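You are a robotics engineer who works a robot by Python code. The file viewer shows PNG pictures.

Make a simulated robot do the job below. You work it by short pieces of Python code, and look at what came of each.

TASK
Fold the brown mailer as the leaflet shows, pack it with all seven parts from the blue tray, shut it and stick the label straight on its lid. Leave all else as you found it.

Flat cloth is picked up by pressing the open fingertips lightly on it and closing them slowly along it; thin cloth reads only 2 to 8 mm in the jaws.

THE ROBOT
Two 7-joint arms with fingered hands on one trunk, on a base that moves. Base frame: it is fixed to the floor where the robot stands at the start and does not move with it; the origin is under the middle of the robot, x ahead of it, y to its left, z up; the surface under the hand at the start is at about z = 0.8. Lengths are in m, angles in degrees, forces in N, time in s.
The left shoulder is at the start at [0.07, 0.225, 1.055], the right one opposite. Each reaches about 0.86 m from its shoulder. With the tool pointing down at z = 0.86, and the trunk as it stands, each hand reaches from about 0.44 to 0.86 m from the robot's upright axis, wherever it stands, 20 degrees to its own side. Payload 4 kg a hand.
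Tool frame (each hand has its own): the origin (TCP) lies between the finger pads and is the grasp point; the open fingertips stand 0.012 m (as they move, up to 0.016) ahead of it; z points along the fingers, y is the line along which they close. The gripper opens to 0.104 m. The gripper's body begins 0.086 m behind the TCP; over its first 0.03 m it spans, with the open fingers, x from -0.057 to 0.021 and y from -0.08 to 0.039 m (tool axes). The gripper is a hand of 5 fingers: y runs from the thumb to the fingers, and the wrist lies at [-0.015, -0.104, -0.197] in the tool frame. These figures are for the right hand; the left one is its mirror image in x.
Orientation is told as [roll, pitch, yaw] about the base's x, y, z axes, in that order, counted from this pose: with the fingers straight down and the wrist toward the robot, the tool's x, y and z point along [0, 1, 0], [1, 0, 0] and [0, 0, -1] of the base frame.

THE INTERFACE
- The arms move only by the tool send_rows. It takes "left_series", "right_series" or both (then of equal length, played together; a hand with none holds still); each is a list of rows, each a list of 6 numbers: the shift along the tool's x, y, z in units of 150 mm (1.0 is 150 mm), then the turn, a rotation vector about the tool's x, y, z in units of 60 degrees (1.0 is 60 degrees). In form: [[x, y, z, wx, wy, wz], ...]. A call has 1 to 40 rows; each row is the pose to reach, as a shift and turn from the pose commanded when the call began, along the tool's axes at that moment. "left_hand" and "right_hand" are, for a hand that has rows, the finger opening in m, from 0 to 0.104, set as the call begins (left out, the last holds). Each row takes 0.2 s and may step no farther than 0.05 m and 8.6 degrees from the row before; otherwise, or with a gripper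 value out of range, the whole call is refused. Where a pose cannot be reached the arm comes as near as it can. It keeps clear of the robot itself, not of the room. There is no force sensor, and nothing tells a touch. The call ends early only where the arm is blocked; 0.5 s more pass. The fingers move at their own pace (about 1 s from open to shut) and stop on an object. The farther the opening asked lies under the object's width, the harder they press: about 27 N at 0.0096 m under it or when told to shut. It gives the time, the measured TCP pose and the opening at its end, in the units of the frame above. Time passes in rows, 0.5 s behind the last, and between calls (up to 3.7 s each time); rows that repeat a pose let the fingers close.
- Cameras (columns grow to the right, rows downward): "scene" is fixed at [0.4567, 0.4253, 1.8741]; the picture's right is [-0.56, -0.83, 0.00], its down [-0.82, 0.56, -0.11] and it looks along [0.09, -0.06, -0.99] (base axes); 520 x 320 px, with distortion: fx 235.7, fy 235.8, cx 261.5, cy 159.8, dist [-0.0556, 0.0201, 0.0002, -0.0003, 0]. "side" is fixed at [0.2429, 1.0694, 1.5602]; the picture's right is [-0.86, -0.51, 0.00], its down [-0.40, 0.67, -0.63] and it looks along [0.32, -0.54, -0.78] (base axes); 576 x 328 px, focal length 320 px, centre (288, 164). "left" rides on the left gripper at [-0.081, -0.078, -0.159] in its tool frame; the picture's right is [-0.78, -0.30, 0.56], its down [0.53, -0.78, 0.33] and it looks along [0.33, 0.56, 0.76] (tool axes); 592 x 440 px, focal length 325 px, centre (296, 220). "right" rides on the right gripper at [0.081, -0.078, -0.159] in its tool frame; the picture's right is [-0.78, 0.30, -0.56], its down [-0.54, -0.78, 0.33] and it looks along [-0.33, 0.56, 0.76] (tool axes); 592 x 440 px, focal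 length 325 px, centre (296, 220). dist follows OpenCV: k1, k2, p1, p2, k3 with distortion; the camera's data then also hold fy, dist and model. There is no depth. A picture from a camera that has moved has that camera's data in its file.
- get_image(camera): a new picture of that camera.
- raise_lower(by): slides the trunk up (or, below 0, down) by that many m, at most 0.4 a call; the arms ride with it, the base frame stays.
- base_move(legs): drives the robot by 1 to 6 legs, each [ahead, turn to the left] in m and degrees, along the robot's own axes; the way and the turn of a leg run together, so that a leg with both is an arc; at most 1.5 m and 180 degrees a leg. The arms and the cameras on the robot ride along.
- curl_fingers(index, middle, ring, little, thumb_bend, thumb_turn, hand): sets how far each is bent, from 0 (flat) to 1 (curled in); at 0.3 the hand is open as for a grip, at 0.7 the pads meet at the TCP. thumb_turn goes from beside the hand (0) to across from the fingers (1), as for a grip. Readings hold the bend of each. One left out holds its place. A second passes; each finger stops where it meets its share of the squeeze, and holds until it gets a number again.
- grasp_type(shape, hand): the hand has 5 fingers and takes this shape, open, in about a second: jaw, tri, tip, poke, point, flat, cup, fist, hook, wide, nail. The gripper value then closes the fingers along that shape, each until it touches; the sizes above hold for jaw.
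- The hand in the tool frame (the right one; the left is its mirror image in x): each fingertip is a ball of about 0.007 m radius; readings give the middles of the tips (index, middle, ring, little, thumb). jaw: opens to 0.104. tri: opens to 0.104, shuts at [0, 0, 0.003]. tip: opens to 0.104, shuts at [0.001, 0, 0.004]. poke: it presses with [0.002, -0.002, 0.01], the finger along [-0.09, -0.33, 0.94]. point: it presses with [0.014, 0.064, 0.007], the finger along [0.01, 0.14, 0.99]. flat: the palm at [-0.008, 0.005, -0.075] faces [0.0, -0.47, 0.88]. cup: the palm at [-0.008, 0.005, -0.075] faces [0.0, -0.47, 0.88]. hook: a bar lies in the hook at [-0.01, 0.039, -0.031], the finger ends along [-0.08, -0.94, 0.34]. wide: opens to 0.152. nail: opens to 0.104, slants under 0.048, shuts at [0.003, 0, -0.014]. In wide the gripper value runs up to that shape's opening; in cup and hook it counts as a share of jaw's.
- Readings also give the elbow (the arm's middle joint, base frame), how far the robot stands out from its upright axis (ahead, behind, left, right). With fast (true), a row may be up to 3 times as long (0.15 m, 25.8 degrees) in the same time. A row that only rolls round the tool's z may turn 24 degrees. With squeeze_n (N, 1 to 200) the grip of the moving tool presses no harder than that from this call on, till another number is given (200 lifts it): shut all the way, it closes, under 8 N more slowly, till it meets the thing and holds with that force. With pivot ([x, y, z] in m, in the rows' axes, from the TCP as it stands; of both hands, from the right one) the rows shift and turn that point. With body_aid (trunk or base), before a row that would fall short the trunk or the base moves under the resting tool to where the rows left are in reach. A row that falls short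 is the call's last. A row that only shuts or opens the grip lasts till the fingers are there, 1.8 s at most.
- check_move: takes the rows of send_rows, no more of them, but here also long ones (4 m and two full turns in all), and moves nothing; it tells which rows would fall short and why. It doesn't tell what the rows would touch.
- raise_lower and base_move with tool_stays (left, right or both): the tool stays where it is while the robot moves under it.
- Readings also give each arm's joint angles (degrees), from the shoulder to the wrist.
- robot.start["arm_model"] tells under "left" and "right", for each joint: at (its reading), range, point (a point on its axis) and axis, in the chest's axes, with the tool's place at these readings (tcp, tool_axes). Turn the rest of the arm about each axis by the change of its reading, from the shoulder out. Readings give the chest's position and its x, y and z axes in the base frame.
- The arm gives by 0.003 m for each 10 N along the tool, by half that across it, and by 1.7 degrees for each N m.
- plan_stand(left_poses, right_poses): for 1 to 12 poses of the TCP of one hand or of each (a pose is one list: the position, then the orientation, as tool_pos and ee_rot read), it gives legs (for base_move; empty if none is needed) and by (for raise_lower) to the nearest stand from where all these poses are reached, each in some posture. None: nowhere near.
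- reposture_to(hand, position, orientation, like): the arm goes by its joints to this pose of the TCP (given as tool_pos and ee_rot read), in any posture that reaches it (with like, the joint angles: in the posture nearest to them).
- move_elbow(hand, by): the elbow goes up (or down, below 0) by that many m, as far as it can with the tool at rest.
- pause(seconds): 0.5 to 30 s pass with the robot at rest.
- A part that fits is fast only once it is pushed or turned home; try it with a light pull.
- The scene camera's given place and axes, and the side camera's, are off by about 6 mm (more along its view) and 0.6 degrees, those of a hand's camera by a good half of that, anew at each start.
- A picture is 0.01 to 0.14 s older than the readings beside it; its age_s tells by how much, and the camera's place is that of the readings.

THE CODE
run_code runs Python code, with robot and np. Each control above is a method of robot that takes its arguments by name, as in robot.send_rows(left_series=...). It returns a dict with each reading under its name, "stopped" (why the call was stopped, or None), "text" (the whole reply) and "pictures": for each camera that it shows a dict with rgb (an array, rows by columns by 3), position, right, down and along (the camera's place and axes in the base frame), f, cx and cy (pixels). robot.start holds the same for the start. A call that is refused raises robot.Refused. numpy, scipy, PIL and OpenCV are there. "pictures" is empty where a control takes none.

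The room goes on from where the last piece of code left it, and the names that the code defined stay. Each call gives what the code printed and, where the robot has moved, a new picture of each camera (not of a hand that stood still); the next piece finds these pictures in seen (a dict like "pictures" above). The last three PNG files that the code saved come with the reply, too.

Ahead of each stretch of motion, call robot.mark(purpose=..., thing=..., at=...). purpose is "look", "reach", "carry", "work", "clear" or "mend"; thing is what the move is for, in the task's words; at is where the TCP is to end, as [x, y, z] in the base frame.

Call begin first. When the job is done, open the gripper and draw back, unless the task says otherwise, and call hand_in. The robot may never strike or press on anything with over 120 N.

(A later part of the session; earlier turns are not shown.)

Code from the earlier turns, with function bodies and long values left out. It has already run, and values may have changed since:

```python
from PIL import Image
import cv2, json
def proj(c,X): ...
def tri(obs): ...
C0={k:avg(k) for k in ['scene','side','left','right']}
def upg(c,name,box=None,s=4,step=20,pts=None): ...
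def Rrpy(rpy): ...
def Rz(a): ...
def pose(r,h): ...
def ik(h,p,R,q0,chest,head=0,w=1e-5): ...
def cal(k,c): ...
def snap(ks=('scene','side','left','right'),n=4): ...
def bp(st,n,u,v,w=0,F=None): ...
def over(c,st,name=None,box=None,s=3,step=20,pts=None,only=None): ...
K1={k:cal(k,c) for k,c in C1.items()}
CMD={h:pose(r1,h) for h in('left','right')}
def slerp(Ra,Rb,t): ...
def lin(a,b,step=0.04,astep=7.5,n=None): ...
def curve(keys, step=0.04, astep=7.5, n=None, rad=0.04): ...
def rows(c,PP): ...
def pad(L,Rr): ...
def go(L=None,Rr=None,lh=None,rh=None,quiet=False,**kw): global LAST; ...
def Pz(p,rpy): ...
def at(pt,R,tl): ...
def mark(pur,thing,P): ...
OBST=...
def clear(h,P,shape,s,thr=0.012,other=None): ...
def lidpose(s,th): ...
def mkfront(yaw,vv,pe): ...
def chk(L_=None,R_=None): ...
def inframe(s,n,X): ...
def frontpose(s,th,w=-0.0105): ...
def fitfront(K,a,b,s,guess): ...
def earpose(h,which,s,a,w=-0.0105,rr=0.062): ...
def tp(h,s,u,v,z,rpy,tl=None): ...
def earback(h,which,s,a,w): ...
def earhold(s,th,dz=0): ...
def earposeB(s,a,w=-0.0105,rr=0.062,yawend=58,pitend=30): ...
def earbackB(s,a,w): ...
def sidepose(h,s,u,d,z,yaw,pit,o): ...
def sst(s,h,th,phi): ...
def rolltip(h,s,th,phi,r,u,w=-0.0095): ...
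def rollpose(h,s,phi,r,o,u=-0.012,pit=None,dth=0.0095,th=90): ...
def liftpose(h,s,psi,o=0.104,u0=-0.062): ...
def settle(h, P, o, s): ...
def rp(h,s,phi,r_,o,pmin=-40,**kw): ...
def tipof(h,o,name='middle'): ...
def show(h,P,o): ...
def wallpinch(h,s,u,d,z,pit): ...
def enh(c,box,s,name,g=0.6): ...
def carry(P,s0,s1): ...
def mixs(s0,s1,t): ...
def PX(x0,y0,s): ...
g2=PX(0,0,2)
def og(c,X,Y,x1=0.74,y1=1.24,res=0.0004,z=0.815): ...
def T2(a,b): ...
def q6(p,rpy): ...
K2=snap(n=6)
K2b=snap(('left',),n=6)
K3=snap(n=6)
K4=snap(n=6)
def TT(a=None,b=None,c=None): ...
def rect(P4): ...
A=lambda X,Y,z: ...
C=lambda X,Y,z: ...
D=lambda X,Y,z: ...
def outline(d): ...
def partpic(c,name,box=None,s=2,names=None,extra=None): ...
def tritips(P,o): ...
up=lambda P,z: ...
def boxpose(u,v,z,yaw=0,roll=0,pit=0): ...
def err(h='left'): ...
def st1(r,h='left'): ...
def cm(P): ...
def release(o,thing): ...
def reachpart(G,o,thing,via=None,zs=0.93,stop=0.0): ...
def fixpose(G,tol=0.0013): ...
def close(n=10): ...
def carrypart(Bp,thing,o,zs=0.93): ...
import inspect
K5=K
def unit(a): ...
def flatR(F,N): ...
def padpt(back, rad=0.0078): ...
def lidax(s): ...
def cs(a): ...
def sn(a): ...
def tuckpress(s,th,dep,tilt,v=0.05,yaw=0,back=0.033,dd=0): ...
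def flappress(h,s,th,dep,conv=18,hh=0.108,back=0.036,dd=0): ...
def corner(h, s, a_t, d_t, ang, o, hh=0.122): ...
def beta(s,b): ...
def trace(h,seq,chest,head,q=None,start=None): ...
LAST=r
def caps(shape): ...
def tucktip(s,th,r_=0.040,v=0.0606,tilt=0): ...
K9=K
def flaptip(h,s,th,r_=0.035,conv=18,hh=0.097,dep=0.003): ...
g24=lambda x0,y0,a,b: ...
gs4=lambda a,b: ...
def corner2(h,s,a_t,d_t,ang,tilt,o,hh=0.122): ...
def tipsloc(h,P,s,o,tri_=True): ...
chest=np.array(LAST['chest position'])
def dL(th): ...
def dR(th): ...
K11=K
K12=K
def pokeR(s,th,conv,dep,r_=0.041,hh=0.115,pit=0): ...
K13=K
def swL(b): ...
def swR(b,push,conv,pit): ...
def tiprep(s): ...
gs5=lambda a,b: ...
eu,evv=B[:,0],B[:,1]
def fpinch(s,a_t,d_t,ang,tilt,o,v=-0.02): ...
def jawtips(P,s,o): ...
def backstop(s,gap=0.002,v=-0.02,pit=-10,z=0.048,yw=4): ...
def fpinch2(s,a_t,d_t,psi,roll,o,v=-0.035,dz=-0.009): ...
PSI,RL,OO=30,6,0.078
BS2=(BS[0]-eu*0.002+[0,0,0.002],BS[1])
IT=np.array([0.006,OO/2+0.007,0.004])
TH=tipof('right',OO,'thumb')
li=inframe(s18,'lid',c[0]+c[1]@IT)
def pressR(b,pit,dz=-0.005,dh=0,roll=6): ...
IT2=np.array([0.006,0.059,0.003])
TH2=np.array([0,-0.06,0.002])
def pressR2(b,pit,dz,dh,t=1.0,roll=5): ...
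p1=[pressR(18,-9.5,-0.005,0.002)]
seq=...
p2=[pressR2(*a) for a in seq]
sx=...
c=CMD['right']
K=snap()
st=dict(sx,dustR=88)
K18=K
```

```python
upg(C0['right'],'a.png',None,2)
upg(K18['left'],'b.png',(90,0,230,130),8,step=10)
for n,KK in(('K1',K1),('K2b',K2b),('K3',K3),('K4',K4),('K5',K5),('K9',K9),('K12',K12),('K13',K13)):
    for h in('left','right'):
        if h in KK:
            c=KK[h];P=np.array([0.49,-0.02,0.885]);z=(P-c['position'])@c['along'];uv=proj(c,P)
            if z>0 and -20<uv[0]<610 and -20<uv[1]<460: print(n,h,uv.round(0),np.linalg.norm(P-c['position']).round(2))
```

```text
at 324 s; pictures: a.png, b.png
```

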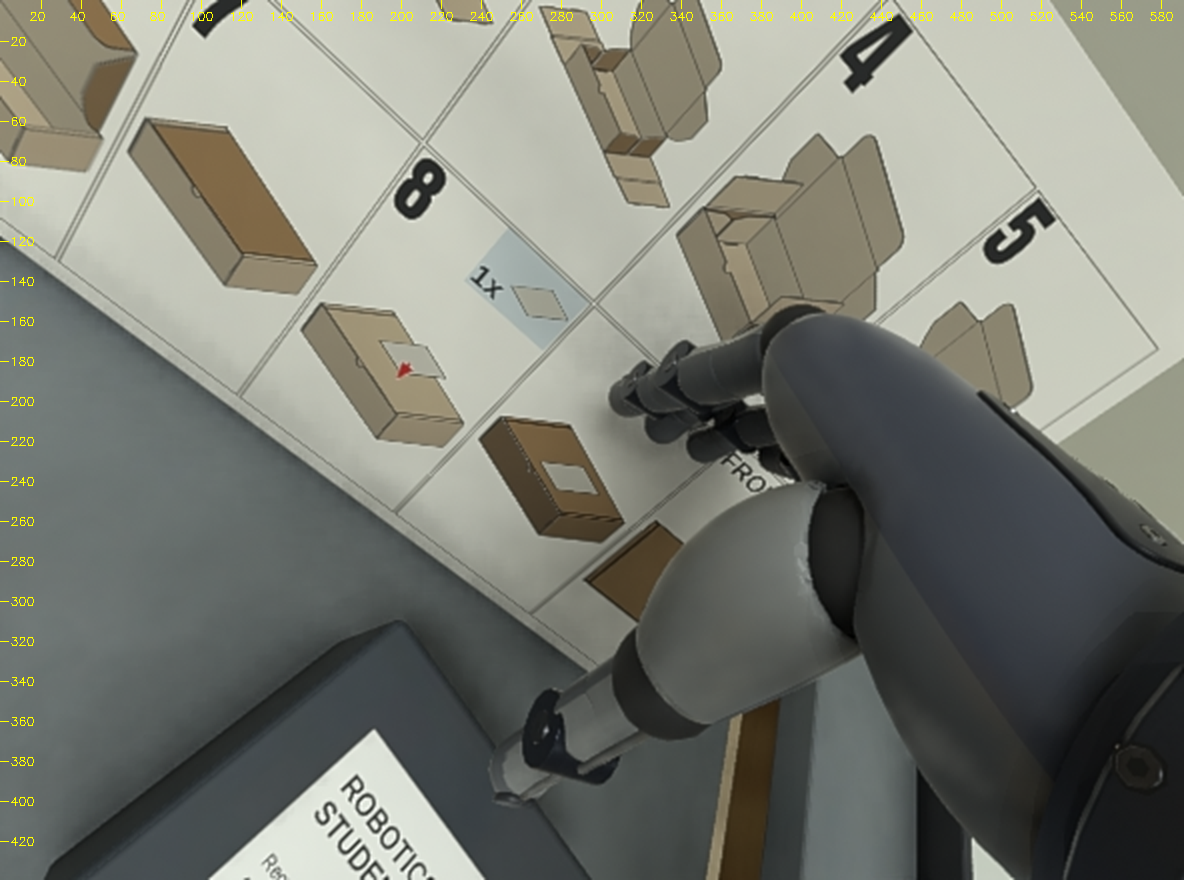

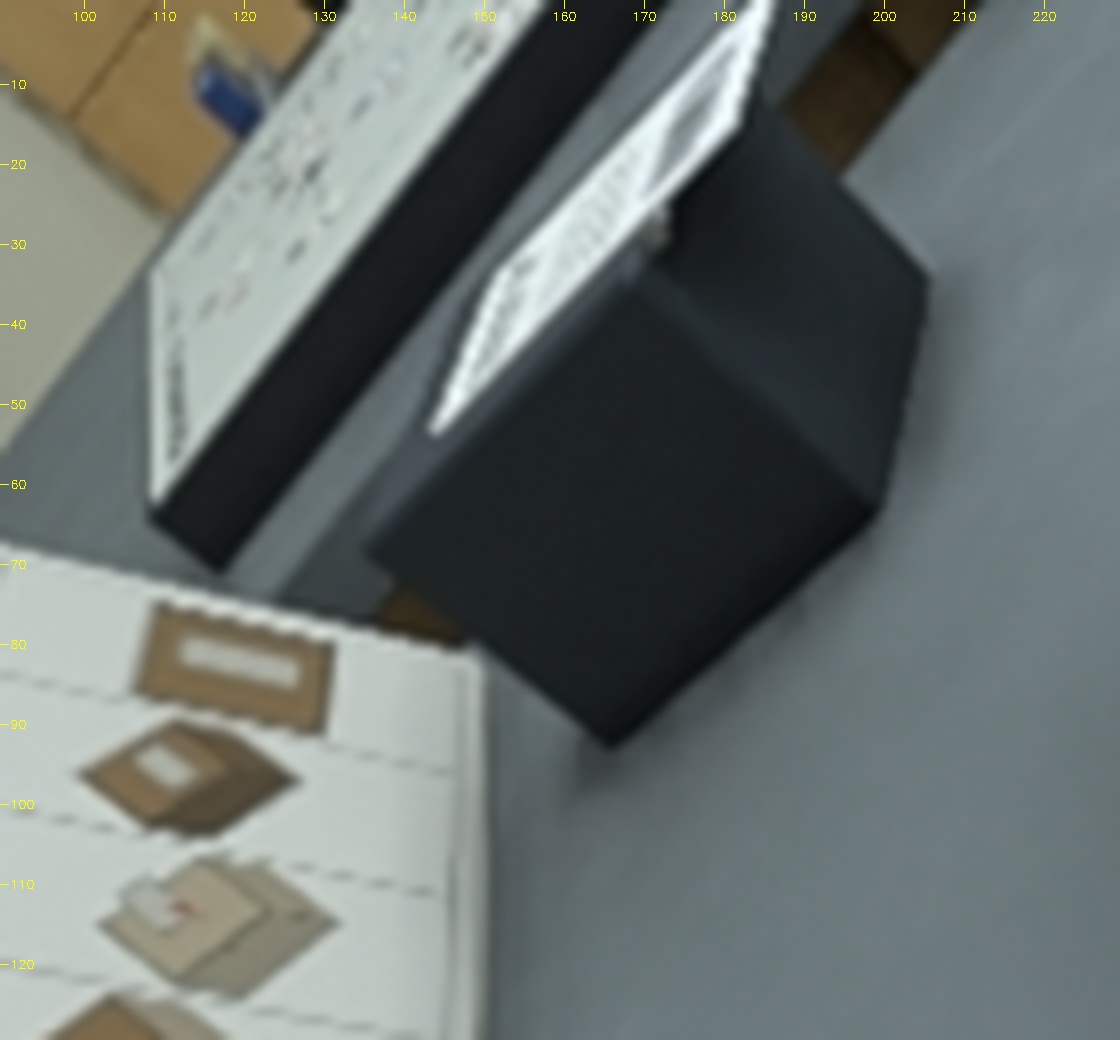

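```python
def PXs(x0,y0,s): return lambda a,b:(x0+a/s-0.5,y0+b/s-0.5)
sd=PXs(335,35,12);sc=PXs(305,95,16);lf=PXs(90,0,8)
LB={'FL':[(K2['right'],*g2(835,670)),(K11['side'],*sd(293,268)),(K11['scene'],*sc(312,320)),(C0['right'],*g2(374,729)),(K18['left'],*lf(432,437))],
'FR':[(K2['right'],*g2(895,763)),(K11['side'],*sd(478,188)),(K11['scene'],*sc(590,287)),(K18['left'],*lf(493,272))],
'NR':[(K2['right'],*g2(845,876)),(K11['side'],*sd(738,368)),(K11['scene'],*sc(662,695))],
'NL':[(K2['right'],*g2(771,756)),(K11['side'],*sd(548,452)),(K11['scene'],*sc(388,738)),(K18['left'],*lf(742,128))]}
LC={}
for k,v in LB.items():
    p,e=tri(v);LC[k]=p;print(k,p.round(4),np.round(e,4))
for a,b in(('NL','FL'),('NR','FR'),('NR','NL'),('FR','FL')):
    d=LC[b]-LC[a];print(a,b,np.linalg.norm(d).round(4),np.degrees(np.arctan2(d[1],d[0])).round(1),d[2].round(4))
for nm,v in{'peelL':[(K2['right'],*g2(777,722)),(K11['side'],*sd(472,413)),(K11['scene'],*sc(343,633)),(K18['left'],*lf(658,228))],
 'topNL':[(K11['side'],*sd(415,418)),(K11['scene'],*sc(292,622)),(K18['left'],*lf(625,278))],
 'botNL':[(K11['side'],*sd(378,612)),(K11['scene'],*sc(222,668)),(K18['left'],*lf(878,515))],
 'topFL':[(K11['side'],*sd(185,262)),(K11['scene'],*sc(228,240)),(K18['left'],*lf(362,550)),(C0['right'],*g2(400,620))]}.items():
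    p,e=tri(v);print(nm,p.round(4),np.round(e,4))
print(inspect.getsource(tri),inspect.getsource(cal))
```

```text
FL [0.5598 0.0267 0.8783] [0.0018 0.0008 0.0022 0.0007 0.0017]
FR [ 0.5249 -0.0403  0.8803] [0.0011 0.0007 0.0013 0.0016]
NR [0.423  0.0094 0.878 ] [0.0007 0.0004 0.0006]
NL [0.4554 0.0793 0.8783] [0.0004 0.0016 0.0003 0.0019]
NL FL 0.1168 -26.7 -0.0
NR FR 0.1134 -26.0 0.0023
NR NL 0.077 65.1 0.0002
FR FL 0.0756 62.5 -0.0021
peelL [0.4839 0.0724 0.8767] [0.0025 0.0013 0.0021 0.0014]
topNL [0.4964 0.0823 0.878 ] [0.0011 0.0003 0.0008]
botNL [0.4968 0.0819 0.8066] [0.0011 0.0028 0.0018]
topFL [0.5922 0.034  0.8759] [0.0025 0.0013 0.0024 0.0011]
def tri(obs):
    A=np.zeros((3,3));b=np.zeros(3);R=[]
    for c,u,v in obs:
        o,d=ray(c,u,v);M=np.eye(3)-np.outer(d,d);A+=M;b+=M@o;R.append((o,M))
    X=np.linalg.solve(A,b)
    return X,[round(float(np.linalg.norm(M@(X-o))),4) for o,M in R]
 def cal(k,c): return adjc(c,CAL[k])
at 324 s; pictures: none, as the robot has not moved
```

```python
LH=-26.3;LN=np.array([0.4392,0.0443,0.8785]);la=np.array([cs(LH),sn(LH),0]);lb=np.array([-sn(LH),cs(LH),0])
PT=np.array([-0.002,0,0.0035])
def pickpose(psi,gam,ins=0.013,side=0.0): return at(LN+la*ins+lb*side,Rrpy([0,-90+gam,LH+psi]),PT)
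def placepose(psi,gam,z=0.032): return at(bp(st,'base',-0.040,-0.017,0.0795+z),Rrpy([0,-90+gam,st['yaw']+psi]),PT)
OB=dict(OBST);OBST.pop('dispenser')
for psi in(0,15,30,40):
  for gam in(22,32):
    Pk=pickpose(psi,gam);Pl=placepose(psi,gam)
    print('--',psi,gam,clear('right',Pk,0.03,st,0.025),'|',clear('right',Pl,0.0,st,0.01))
    seq=[up(CMD['right'],0.04),(Pk[0]-Pk[1][:,2]*0.06+[0,0.05,0.03],Pk[1]),Pk,up(Pk,0.07),up(Pl,0.04),Pl]
    print(robot.check_move(right_series=rows(CMD['right'],seq))['text'].split('\n')[0])
    print([(t[0].tolist(),t[1],t[2].tolist()) for t in trace('right',seq,chest,3.0,start=CMD['right'])][2::3])
```

```text
-- 0 22  | thumb-front+ 6, thumb-lid- 9, thumb-tuck- 10
right hand would fall short: row 2, 3, 4, 5, 6 (row 2: joint 4 at its end (1 is at the shoulder); short by 0.417 m and 57.0 degrees; the last pose is in reach with the trunk moved by -0.45 m; with body_aid the robot looks for a place from which the rows are in reach)
[([86.0, 84.0, -145.0, 100.0, -55.0, -85.0, 154.0], np.float64(0.0), [0.09, 0.07, 1.12]), ([33.0, -11.0, -90.0, 88.0, -76.0, -112.0, 75.0], np.float64(0.0), [0.2, 0.48, 0.87])]
-- 0 32  | 
right hand would fall short: row 2, 3, 4, 5, 6 (row 2: joint 4 at its end (1 is at the shoulder); short by 0.407 m and 49.0 degrees; the last pose is in reach with the trunk moved by -0.4 m; with body_aid the robot looks for a place from which the rows are in reach)
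[([97.0, 94.0, -145.0, 105.0, -52.0, -67.0, 145.0], np.float64(0.0), [0.04, 0.06, 1.12]), ([32.0, -12.0, -85.0, 93.0, -70.0, -111.0, 71.0], np.float64(0.0), [0.19, 0.49, 0.87])]
-- 15 22  | thumb-front+ 7, thumb-lid- 9, thumb-tuck- 9
right hand would fall short: row 2, 3, 4, 5 (row 2: joint 4 at its end (1 is at the shoulder); short by 0.447 m and 55.0 degrees; another posture of the arm reaches the last pose; with body_aid the robot looks for a place from which the rows are in reach)
[([86.0, 88.0, -145.0, 92.0, -74.0, -75.0, 169.0], np.float64(0.0), [0.06, 0.07, 1.12]), ([45.0, -2.0, -101.0, 101.0, -62.0, -111.0, 83.0], np.float64(0.0), [0.26, 0.44, 0.9])]
-- 15 32  | 
right hand would fall short: row 2, 3, 4, 5 (row 2: joint 4 at its end (1 is at the shoulder); short by 0.435 m and 47.0 degrees; another posture of the arm reaches the last pose; with body_aid the robot looks for a place from which the rows are in reach)
[([154.0, 144.0, -145.0, 98.0, -31.0, 9.0, 75.0], np.float64(0.0), [-0.06, 0.19, 0.9]), ([44.0, -2.0, -96.0, 106.0, -54.0, -111.0, 79.0], np.float64(0.0), [0.25, 0.44, 0.9])]
-- 30 22  | thumb-front+ 7, thumb-lid- 7, thumb-tuck- 8
right hand would fall short: row 2, 3, 4, 5 (row 2: joint 4 at its end (1 is at the shoulder); short by 0.47 m and 54.0 degrees; another posture of the arm reaches the last pose; with body_aid the robot looks for a place from which the rows are in reach)
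[([161.0, 143.0, -144.0, 80.0, -19.0, 39.0, 64.0], np.float64(0.0), [-0.03, 0.18, 0.89]), ([56.0, 5.0, -111.0, 110.0, -54.0, -105.0, 93.0], np.float64(0.0), [0.3, 0.39, 0.95])]
-- 30 32  | 
right hand would fall short: row 2, 3, 4, 5 (row 2: joint 4 at its end (1 is at the shoulder); short by 0.455 m and 46.0 degrees; another posture of the arm reaches the last pose; with body_aid the robot looks for a place from which the rows are in reach)
[([153.0, 136.0, -145.0, 86.0, -23.0, 29.0, 74.0], np.float64(0.0), [-0.05, 0.15, 0.93]), ([60.0, 5.0, -109.0, 115.0, -40.0, -107.0, 93.0], np.float64(0.0), [0.31, 0.4, 0.97])]
-- 40 22  | thumb-front+ 9, thumb-lid- 6, thumb-tuck- 7
right hand would fall short: row 2, 3, 4, 5 (row 2: joint 4 at its end (1 is at the shoulder); short by 0.48 m and 54.0 degrees; another posture of the arm reaches the last pose; with body_aid the robot looks for a place from which the rows are in reach)
[([166.0, 139.0, -145.0, 70.0, -25.0, 54.0, 71.0], np.float64(0.0), [-0.0, 0.17, 0.9]), ([53.0, 14.0, -108.0, 115.0, -59.0, -91.0, 96.0], np.float64(0.0), [0.29, 0.35, 0.94])]
-- 40 32  | 
right hand would fall short: row 2, 3, 4, 5 (row 2: joint 4 at its end (1 is at the shoulder); short by 0.464 m and 45.0 degrees; another posture of the arm reaches the last pose; with body_aid the robot looks for a place from which the rows are in reach)
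[([159.0, 134.0, -145.0, 76.0, -30.0, 45.0, 80.0], np.float64(0.0), [-0.02, 0.14, 0.93]), ([69.0, 9.0, -116.0, 120.0, -36.0, -101.0, 102.0], np.float64(0.0), [0.33, 0.38, 1.01])]
at 339 s; pictures: scene, side
```

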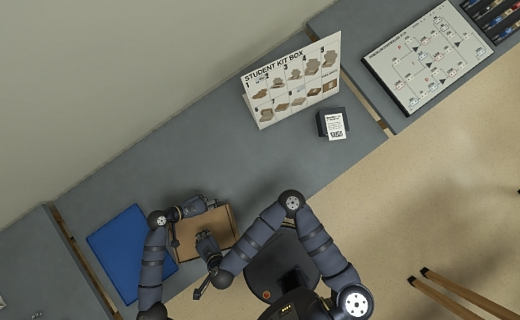

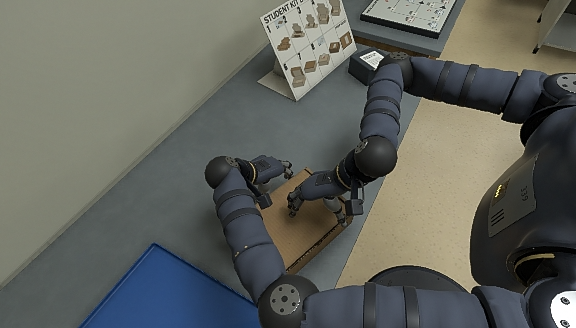

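```python
def txt(L=None,Rr=None):
    kw={}
    if L: kw['left_series']=rows(CMD['left'],L)
    if Rr: kw['right_series']=rows(CMD['right'],Rr)
    return robot.check_move(**kw)['text'].split('\n')[0][:200]
c=CMD['right']
for psi,gam in[(30,25),(20,25)]:
    Pk=pickpose(psi,gam);Pl=placepose(psi,gam)
    pre=(Pk[0]-Pk[1][:,2]*0.05,Pk[1])
    for xm,zm,pit,yw in[(0.50,0.93,-45,25),(0.47,0.92,-55,35),(0.53,0.95,-35,10)]:
        v1=Pz([0.46,0.56,0.95],[5,-20,25]);v2=Pz([xm,0.36,zm],[0,pit,yw]);v3=(pre[0]+[0.0,0.11,0.01],slerp(v2[1],Pk[1],0.75))
        path=curve([c,v1,v2,v3,pre],step=0.045,rad=0.06)
        print(psi,gam,xm,len(path),txt(None,path+[Pk]))
        T=trace('right',path+[Pk],chest,3.0);print('   ',[t[0].tolist() for t in T[::5]],T[-1])
```

```text
30 25 0.5 17 every row is in reach
    [[82.0, 17.0, -86.0, 118.0, 48.0, -88.0, 88.0], [73.0, 65.0, -87.0, 132.0, 18.0, -46.0, 73.0], [48.0, 94.0, -85.0, 121.0, -78.0, -34.0, 154.0], [58.0, 101.0, -113.0, 104.0, -90.0, -65.0, 170.0]] (array([  93.,   95., -145.,   93.,  -86.,  -63.,  170.]), np.float64(36.4), array([0.03, 0.06, 1.12]))
30 25 0.47 17 every row is in reach
    [[82.0, 17.0, -86.0, 118.0, 48.0, -88.0, 88.0], [70.0, 68.0, -87.0, 133.0, 12.0, -40.0, 76.0], [-39.0, 106.0, -16.0, 116.0, -90.0, -61.0, 170.0], [54.0, 100.0, -111.0, 104.0, -90.0, -67.0, 170.0]] (array([  93.,   95., -145.,   93.,  -86.,  -63.,  170.]), np.float64(36.4), array([0.03, 0.06, 1.12]))
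30 25 0.53 17 right hand would fall short: row 16, 17, 18 (row 16: joint 7 at its end (1 is at the shoulder); short by 0.048 m and 3.0 degrees; another posture of the arm reaches the last pose; with body_aid the ro
    [[82.0, 18.0, -86.0, 118.0, 48.0, -88.0, 88.0], [77.0, 62.0, -87.0, 131.0, 23.0, -53.0, 73.0], [62.0, 92.0, -91.0, 127.0, -34.0, -35.0, 116.0], [64.0, 102.0, -117.0, 105.0, -90.0, -62.0, 170.0]] (array([  93.,   95., -145.,   93.,  -86.,  -63.,  170.]), np.float64(36.4), array([0.03, 0.06, 1.12]))
20 25 0.5 17 every row is in reach
    [[82.0, 17.0, -86.0, 118.0, 48.0, -88.0, 88.0], [74.0, 65.0, -87.0, 132.0, 19.0, -46.0, 73.0], [48.0, 93.0, -85.0, 123.0, -70.0, -35.0, 145.0], [41.0, 100.0, -100.0, 106.0, -83.0, -69.0, 169.0]] (array([  91.,   93., -145.,   93.,  -80.,  -66.,  170.]), np.float64(9.1), array([0.04, 0.06, 1.12]))
20 25 0.47 17 every row is in reach
    [[82.0, 17.0, -86.0, 118.0, 48.0, -88.0, 88.0], [71.0, 67.0, -87.0, 133.0, 13.0, -41.0, 75.0], [40.0, 92.0, -84.0, 117.0, -97.0, -44.0, 168.0], [76.0, 103.0, -129.0, 105.0, -89.0, -63.0, 170.0]] (array([  91.,   93., -145.,   93.,  -80.,  -66.,  170.]), np.float64(9.1), array([0.04, 0.06, 1.12]))
20 25 0.53 17 right hand would fall short: row 17, 18 (row 17: joint 7 at its end (1 is at the shoulder); short by 0.009 m and 1.0 degrees; another posture of the arm reaches the last pose; with body_aid the robot 
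    [[82.0, 18.0, -86.0, 118.0, 48.0, -88.0, 88.0], [77.0, 62.0, -87.0, 131.0, 24.0, -54.0, 73.0], [62.0, 90.0, -90.0, 129.0, -29.0, -39.0, 111.0], [53.0, 101.0, -109.0, 108.0, -82.0, -66.0, 167.0]] (array([  91.,   93., -145.,   93.,  -80.,  -66.,  170.]), np.float64(9.1), array([0.04, 0.06, 1.12]))
at 347 s; pictures: scene, side
```

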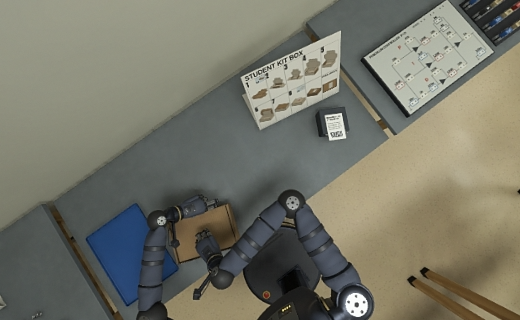

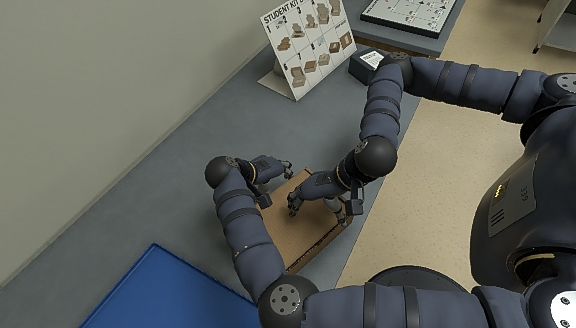

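```python
for psi,gam in[(15,25),(25,25),(35,25)]:
    Pk=pickpose(psi,gam);Pl=placepose(psi,gam)
    pre=(Pk[0]-Pk[1][:,2]*0.05,Pk[1])
    v1=Pz([0.46,0.56,0.95],[5,-20,25]);v2=Pz([0.48,0.36,0.925],[0,-52,30]);v3=(pre[0]+[0.0,0.11,0.01],slerp(v2[1],Pk[1],0.75))
    path=curve([c,v1,v2,v3,pre],step=0.045,rad=0.06)
    bk_=curve([Pk,(Pk[0]-la*0.02+[0,0,0.06],Pk[1]),(np.array([0.47,0.38,0.96]),slerp(Pk[1],Pl[1],0.5)),up(Pl,0.05),Pl],step=0.06,rad=0.06)
    print(psi,gam,len(path),len(bk_),txt(None,path+[Pk]+bk_))
    # postures
    for q0 in([0,45,-20,100,-60,-40,90],[10,30,0,100,60,-30,0],[45,0,-100,100,-60,-110,85]):
        q,e,el=ik('right',Pk[0],Pk[1],np.array(q0,float),chest,3.0);q2,e2,el2=ik('right',Pl[0],Pl[1],q,chest,3.0)
        print('   pick',q.round(0),round(e,4),el.round(2),' place',q2.round(0),round(e2,4),el2.round(2))
```

```text
15 25 17 14 every row is in reach
   pick [-47.  67.  14.  94. -94. -46. 165.] 0.0 [-0.03  0.08  1.04]  place [ -14.  -18.  -52.  102. -115.  -47.   79.] 0.0 [-0.04  0.51  0.84]
   pick [-31.  43.  27.  94.  44.  21.   6.] 0.0 [-0.07  0.16  0.93]  place [-18. -21. -49. 102.  60.  43. -98.] 0.0 [-0.06  0.52  0.85]
   pick [  44.   91. -100.   94.  -74.  -70.  168.] 0.0 [0.05 0.06 1.13]  place [  39.   -1.  -95.  102.  -65. -106.   79.] 0.0 [0.23 0.43 0.88]
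25 25 17 14 every row is in reach
   pick [-59.  79.  15.  93. -90. -56. 170.] 0.0215 [0.01 0.07 1.09]  place [ -23.  -21.  -43.  109. -123.  -24.   86.] 0.0 [-0.09  0.52  0.86]
   pick [-36.  54.  23.  87.  39.  33.  22.] 0.0 [-0.05  0.12  0.98]  place [-23. -21. -43. 109.  57.  24. -94.] 0.0 [-0.09  0.52  0.86]
   pick [  93.   94. -145.   93.  -83.  -64.  170.] 0.0226 [0.03 0.06 1.12]  place [  51.    4. -105.  109.  -55. -106.   88.] 0.0 [0.28 0.41 0.93]
35 25 17 14 every row is in reach
   pick [-64.  82.  16.  92. -92. -59. 170.] 0.0505 [0.02 0.07 1.1 ]  place [ -26.  -21.  -37.  114. -124.   -7.   90.] 0.0 [-0.1   0.52  0.86]
   pick [  4.  22.  60.  77. 107. -65. -86.] 0.0 [0.07 0.26 0.84]  place [ -24.  -18.  -39.  114.   69.   10. -101.] 0.0 [-0.09  0.5   0.85]
   pick [  93.   94. -145.   93.  -89.  -62.  170.] 0.0504 [0.03 0.06 1.12]  place [  56.   10. -109.  114.  -52.  -99.   94.] 0.0 [0.3  0.37 0.95]
at 351 s; pictures: scene, side
```

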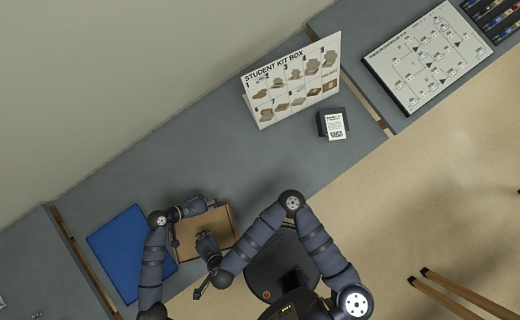

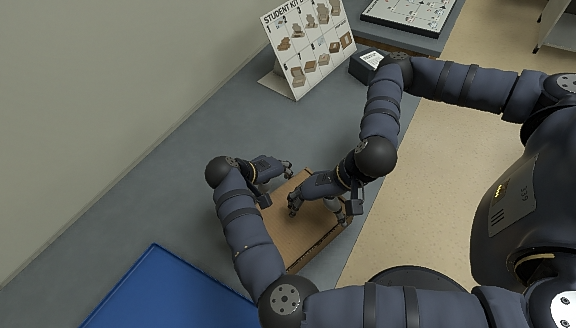

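```python
PSI2,GAM=15,25
Pk=pickpose(PSI2,GAM);Pl=placepose(PSI2,GAM)
pre=(Pk[0]-np.array([cs(LH+PSI2),sn(LH+PSI2),0])*0.05+[0,0,0.004],Pk[1])
c=CMD['right']
v0=Pz([0.375,0.64,0.945],[5,-4,20]);v1=Pz([0.44,0.50,0.945],[5,-27,28]);v2=Pz([0.48,0.34,0.925],[0,-52,28]);v3=(pre[0]+[0.0,0.12,0.012],slerp(v2[1],Pk[1],0.7))
pr=curve([c,v0,v1,v2,v3,pre],step=0.045,rad=0.06)
cl=CMD['left'];WL=(bp(st,'base',0.06,0.03,0.19),Rrpy([0,-6,st['yaw']-90]))
pl=curve([cl,(cl[0]+eu*0.012+evv*0.015+[0,0,0.06],cl[1]),WL],n=6,rad=0.03)
PL,PR=pad(pl,pr)
OBST['dispenser']=([0.50,-0.05,0.8],[0.6,0.085,0.879])
for a,b in zip(PL,PR): print(b[0].round(3),clear('right',b,0.06,st,0.02,other=('left',a,('tri',0.06))),'|',clear('left',a,('tri',0.06),st,0.005))
if chk(PL+[WL],PR+[Pk]):
    mark('reach','label',Pk)
    r=go(PL[:10],PR[:10],lh=0.04,rh=0.036);print(r['right_elbow'])
```

```text
[0.373 0.691 0.932]  | 
[0.378 0.648 0.941]  | 
[0.392 0.605 0.945]  | 
[0.41  0.564 0.945]  | 
[0.428 0.523 0.944]  | 
[0.444 0.48  0.942]  | 
[0.456 0.437 0.937]  | 
[0.466 0.394 0.932]  | 
[0.471 0.35  0.926]  | 
[0.462 0.306 0.919]  | 
[0.444 0.266 0.912]  | 
[0.425 0.226 0.905]  | 
[0.409 0.184 0.899]  | 
[0.401 0.14  0.893]  | 
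[0.399 0.096 0.888]  | 
[0.399 0.051 0.884]  | 
17 every row is in reach
l tcp [0.4983 0.7529 0.9938] [0.2, -6.2, -107.4] err mm [ 0.9 -0.1 -1.2] deg [-0.2 -0.1 -0.3] gap 0.0836 q [90.1, 33.6, -82.9, 70.5, -51.1, 83.7, 106.7] 
   tips [[-0.0086, 0.0468, 0.0054], [0.008, 0.0478, 0.0039], [0.025, -0.0077, -0.0563], [0.0368, -0.009, -0.0624], [0.0, -0.0479, 0.0035]]
r tcp [0.46   0.3052 0.9195] [-0.5, -53.5, 22.8] err mm [-2.4 -1.1  0.4] deg [0.2 0.1 0.2] gap 0.0358 q [32.7, 91.6, -73.1, 120.3, -84.9, -38.5, 157.8] 
   tips [[0.0063, 0.0242, 0.0038], [-0.0116, 0.0247, 0.0031], [-0.0267, 0.0264, 0.0001], [-0.0431, 0.0283, -0.0121], [-0.0001, -0.0253, 0.003]]
t 356.6 stopped None chest [-0.0536, 0.6143, 1.1397]
[0.0557, 0.063, 1.1335]
at 357 s; pictures: scene, right, left, side
```

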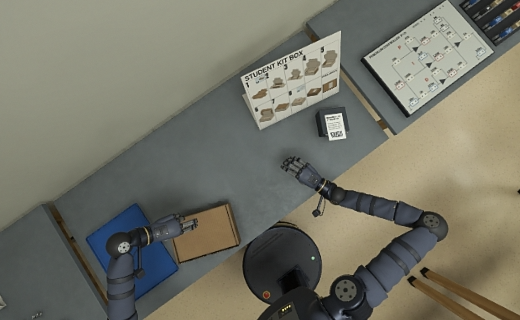

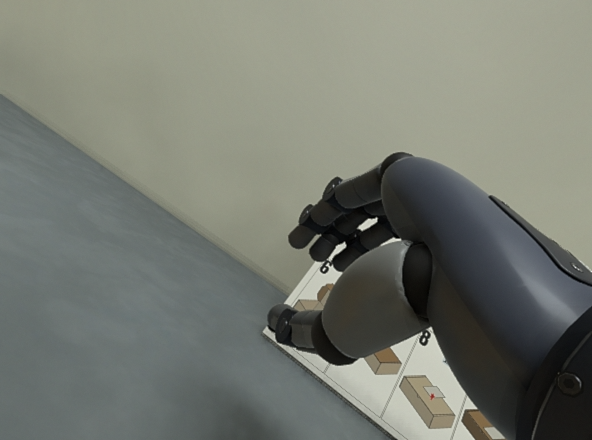

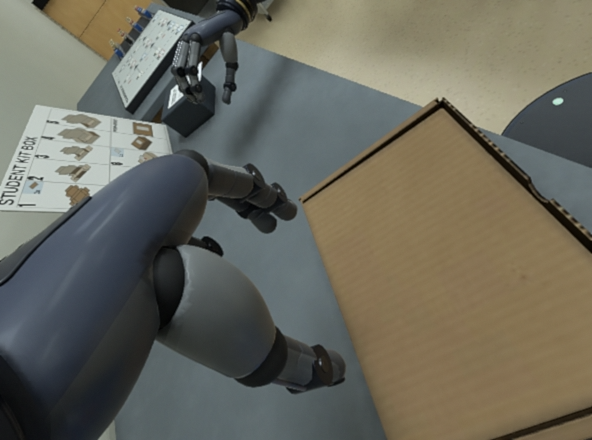

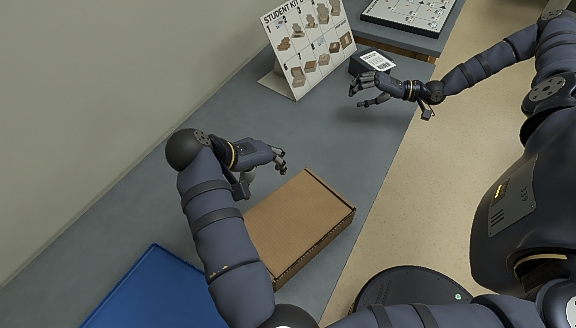

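```python
print(LAST['text'])
print(txt(None,PR[10:]+[Pk]))
K=snap();K19=K
over(K['left'],st,'b.png',(250,50,592,440),3)
```

```text
time_s: 356.6
left_tool_pos: [0.4983, 0.7529, 0.9938]
left_ee_rot: [0.2, -6.2, -107.4]
left_finger_gap: 0.0836
left_shape: tri
left_bend: [0.39, 0.39, 0.95, 0.96, 0.38, 0.99]
left_fingertips: [[-0.0086, 0.0468, 0.0054], [0.008, 0.0478, 0.0039], [0.025, -0.0077, -0.0563], [0.0368, -0.009, -0.0624], [0.0, -0.0479, 0.0035]]
left_joint angles: [90.1, 33.6, -82.9, 70.5, -51.1, 83.7, 106.7]
left_elbow: [0.2815, 1.0248, 1.1455]
right_tool_pos: [0.46, 0.3052, 0.9195]
right_ee_rot: [-0.5, -53.5, 22.8]
right_finger_gap: 0.0358
right_shape: jaw
right_bend: [0.56, 0.56, 0.56, 0.56, 0.57, 1.0]
right_fingertips: [[0.0063, 0.0242, 0.0038], [-0.0116, 0.0247, 0.0031], [-0.0267, 0.0264, 0.0001], [-0.0431, 0.0283, -0.0121], [-0.0001, -0.0253, 0.003]]
right_joint angles: [32.7, 91.6, -73.1, 120.3, -84.9, -38.5, 157.8]
right_elbow: [0.0557, 0.063, 1.1335]
left joints allow a turn about the tool's z of: [290.0, -50.0]
right joints allow a turn about the tool's z of: [160.0, -20.0]
trunk travel left (down, up): [-0.634, 0.306]
robot x, y, heading: [-0.0549, 0.6173, 3.0]
stands out: [0.673, 0.27, 0.462, 0.621]
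chest position: [-0.0536, 0.6143, 1.1397]
chest axes: [[0.9987, 0.0519, 0.0], [-0.0519, 0.9987, 0.0002], [0.0, -0.0002, 1.0]]
every row is in reach
at 359 s; pictures: scene, side, b.png
```

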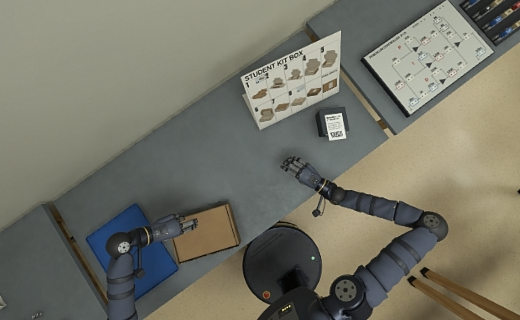

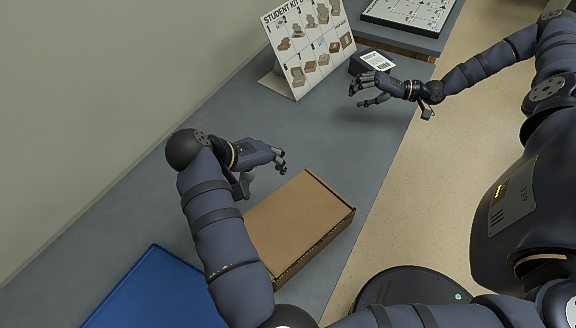

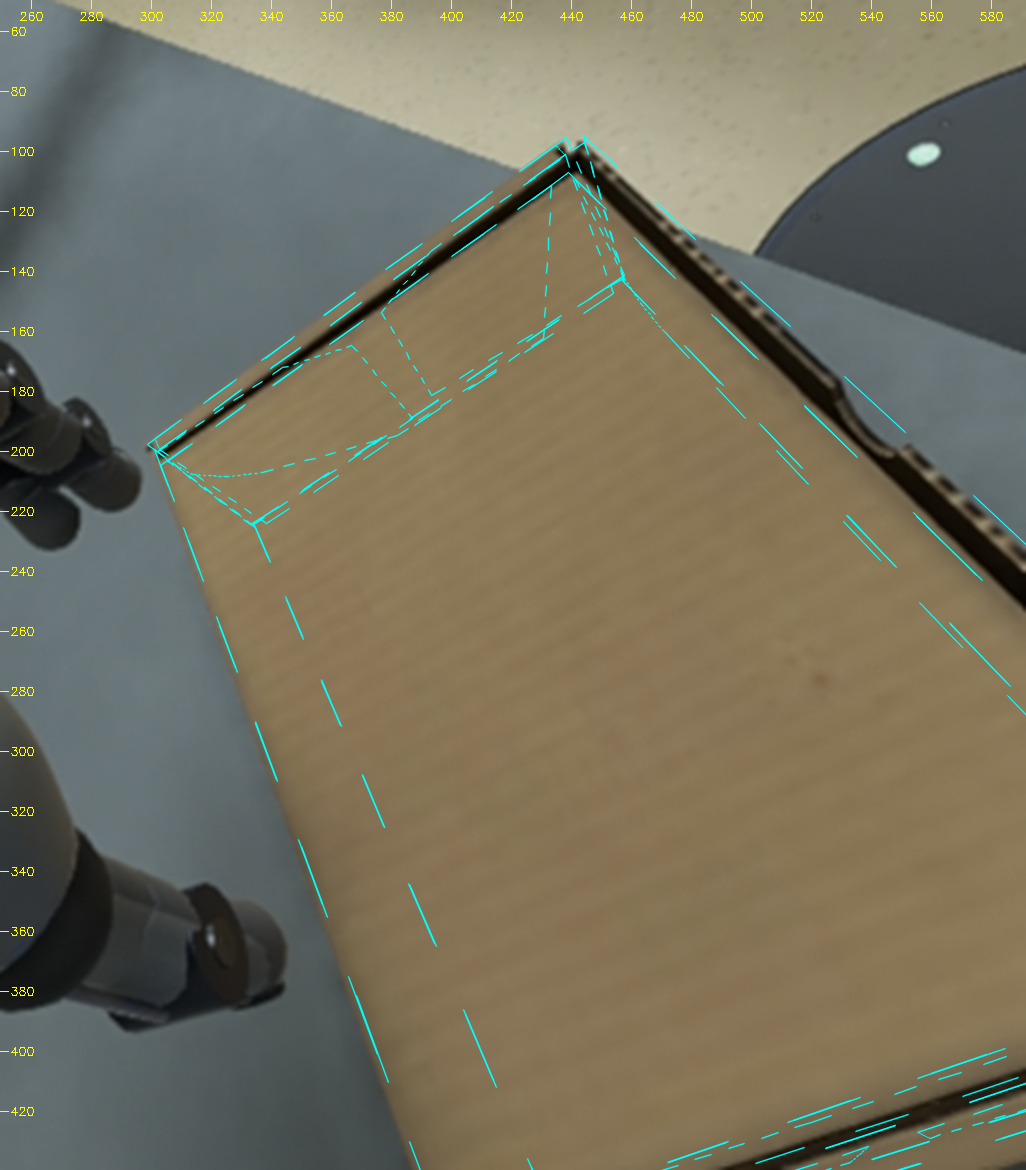

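```python
mark('reach','label',Pk)
r=go(PL[10:],PR[10:],lh=0.038);print(r['right_elbow'],r["right joints allow a turn about the tool's z of"] if "right joints allow a turn about the tool's z of" in r else '')
K=snap();K20=K
def overlab(c,C4,name,box=None,s=2,pts=None):
    if box is None: box=(0,0,c['rgb'].shape[1],c['rgb'].shape[0])
    upg(c,'_t.bmp',box,s,20,pts);a=np.array(Image.open('_t.bmp'))
    Q=np.concatenate([np.linspace(C4[i],C4[(i+1)%4],14) for i in range(4)]);uv=(proj(c,Q)-box[:2]+0.5)*s
    for i in range(0,len(Q)-1,2): cv2.line(a,tuple(uv[i].round().astype(int).tolist()),tuple(uv[i+1].round().astype(int).tolist()),(255,0,255),1,cv2.LINE_AA)
    Image.fromarray(a).save(name)
L4=np.array([LN+lb*0.038,LN+lb*0.038+la*0.114,LN-lb*0.038+la*0.114,LN-lb*0.038])
overlab(K['right'],L4,'a.png')
overlab(K['side'],L4,'b.png',(335,20,455,120),8)
overlab(K['left'],L4,'c.png',(140,0,300,150),6)
```

```text
l tcp [0.4984 0.7534 0.9937] [0.2, -6.2, -107.3] err mm [ 1.   0.4 -1.3] deg [-0.2 -0.1 -0.2] gap 0.0366 q [90.1, 33.6, -82.9, 70.5, -51.1, 83.7, 106.7] 
   tips [[-0.008, 0.0262, 0.0038], [0.0093, 0.0263, 0.004], [0.025, -0.0077, -0.0563], [0.0368, -0.009, -0.0624], [-0.0006, -0.0271, 0.0031]]
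r tcp [0.3974 0.0522 0.8823] [-0.1, -64.8, -11.2] err mm [-1.7  1.3 -1.7] deg [-0.   0.2  0. ] gap 0.0358 q [22.0, 95.4, -86.3, 101.1, -74.1, -78.5, 168.0] 
   tips [[0.0063, 0.0242, 0.0038], [-0.0116, 0.0247, 0.0031], [-0.0267, 0.0264, 0.0001], [-0.0431, 0.0283, -0.0121], [-0.0001, -0.0253, 0.003]]
t 360.6 stopped None chest [-0.0525, 0.6155, 1.1408]
[0.0436, 0.0623, 1.1488] [10.0, -240.0]
at 361 s; pictures: scene, right, left, side, a.png, b.png, c.png
```

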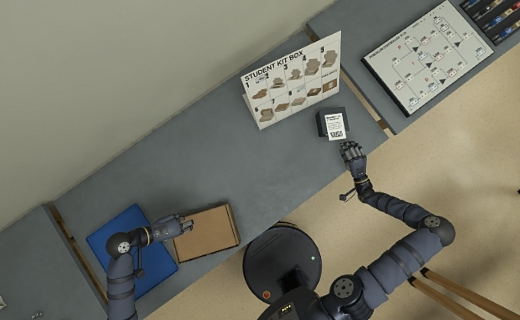

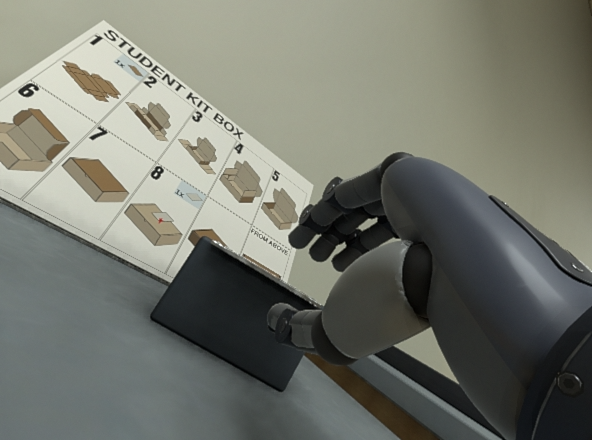

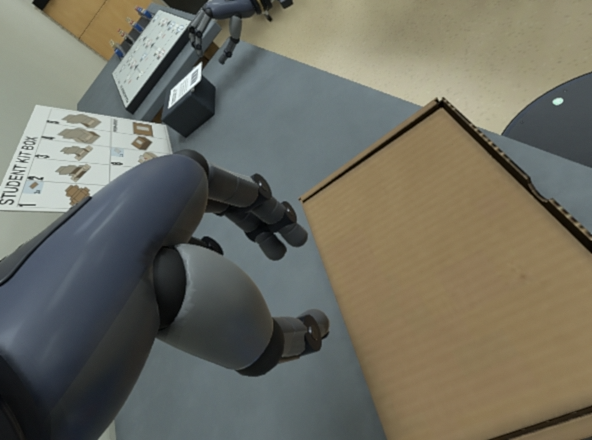

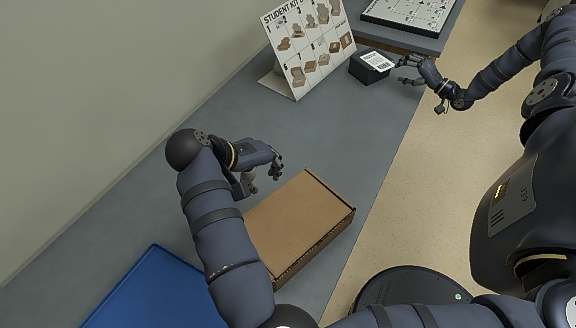

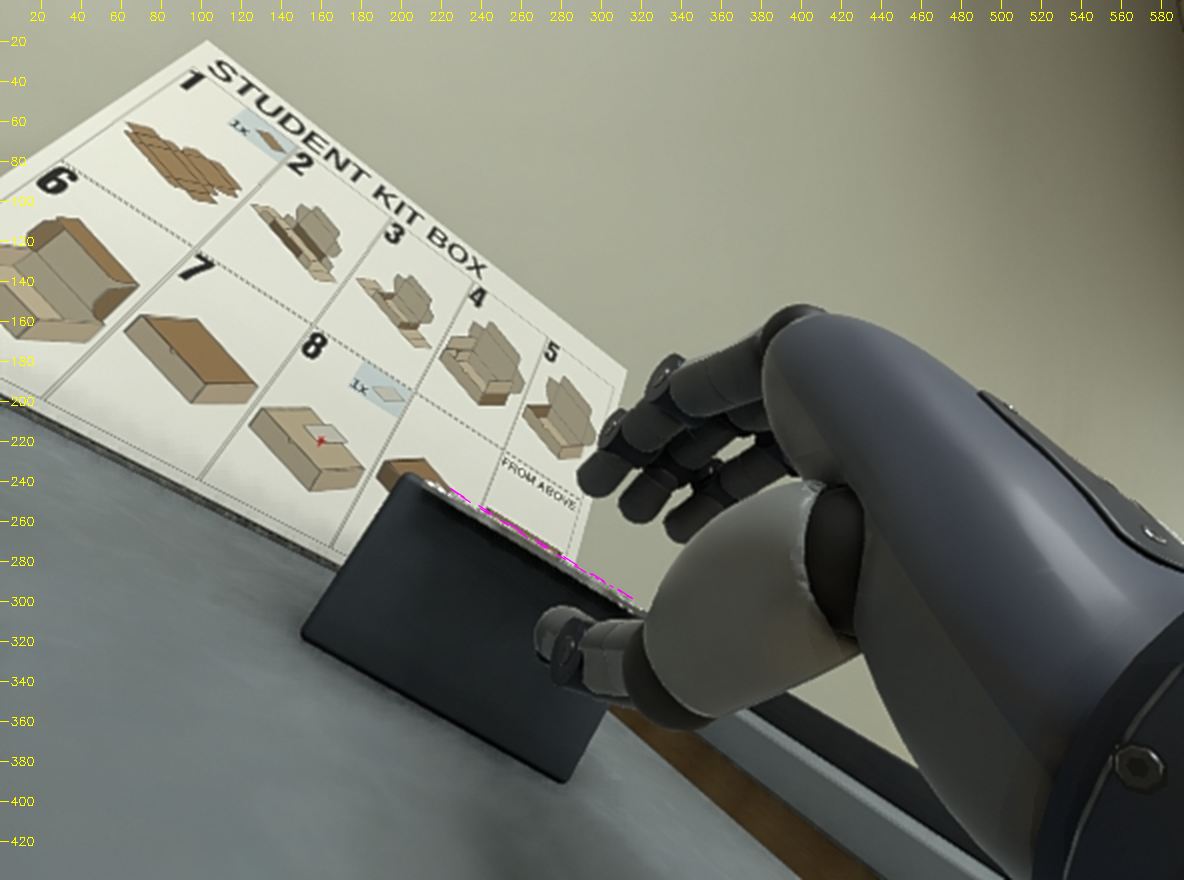

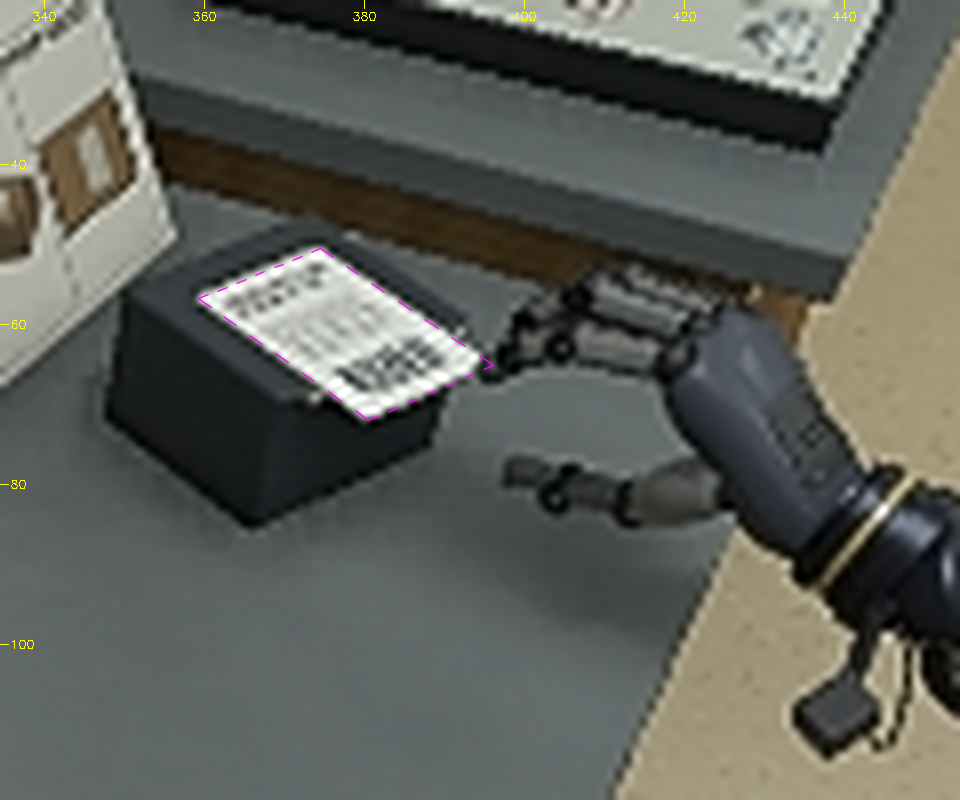

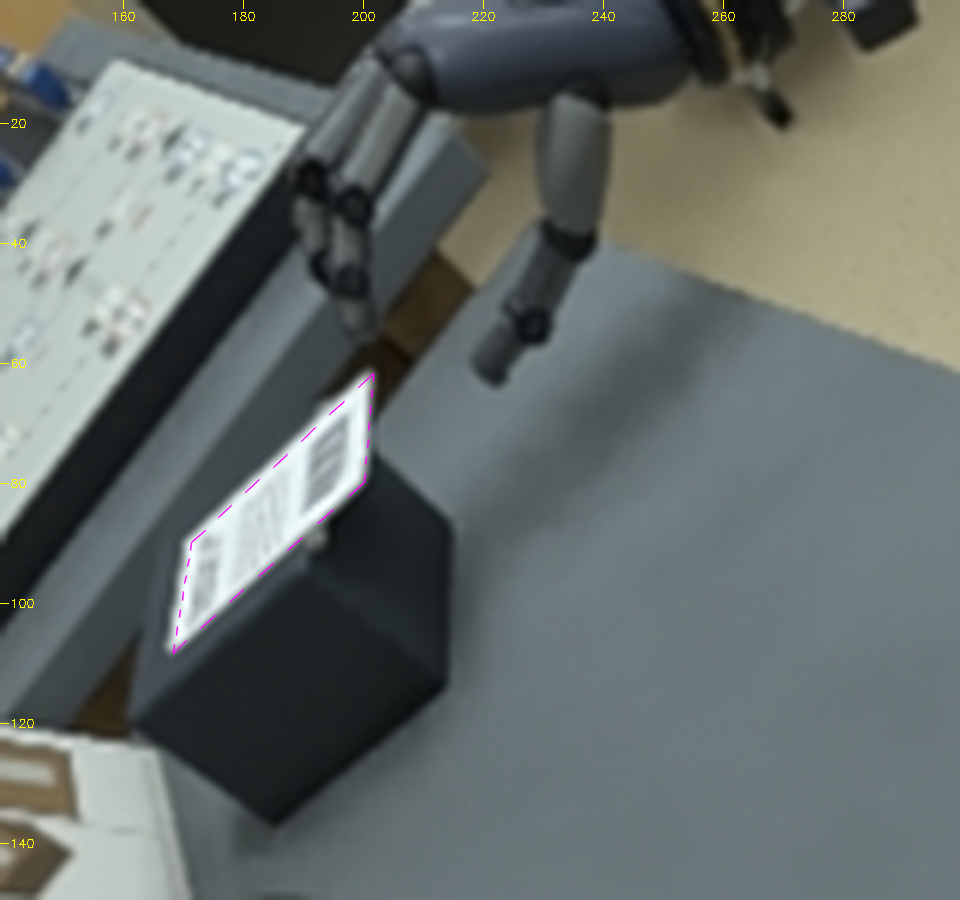

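```python
LN[2]=0.8772
Pk=pickpose(PSI2,GAM,ins=0.015)
Pc=(Pk[0]+[0.001,-0.001,0.001],Pk[1])
assert chk(None,lin(CMD['right'],Pc,n=3))
mark('reach','label',Pk)
r=go(None,lin(CMD['right'],Pc,n=3),rh=0.026,quiet=True);st1(r,'right')
e=pose(r,'right')[0]-Pk[0];print(e)
K=snap();K21=K
L4[:,2]=0.8772
overlab(K['right'],L4,'a.png',(140,170,400,400),4)
overlab(K['left'],L4,'c.png',(140,0,300,150),6)
```

```text
3 every row is in reach
t 361.7 tcp [0.4506 0.0393 0.8773] [-0.2, -64.7, -11.2] err [-0.3  0.1 -2.4] gap 0.0274 tips [[0.0066, 0.0206, 0.0045], [-0.0111, 0.0206, 0.0043], [0.0002, -0.0196, 0.0032]]
[ 0.0006714  -0.00093672 -0.00137916]
at 362 s; pictures: scene, right, side, a.png, c.png
```

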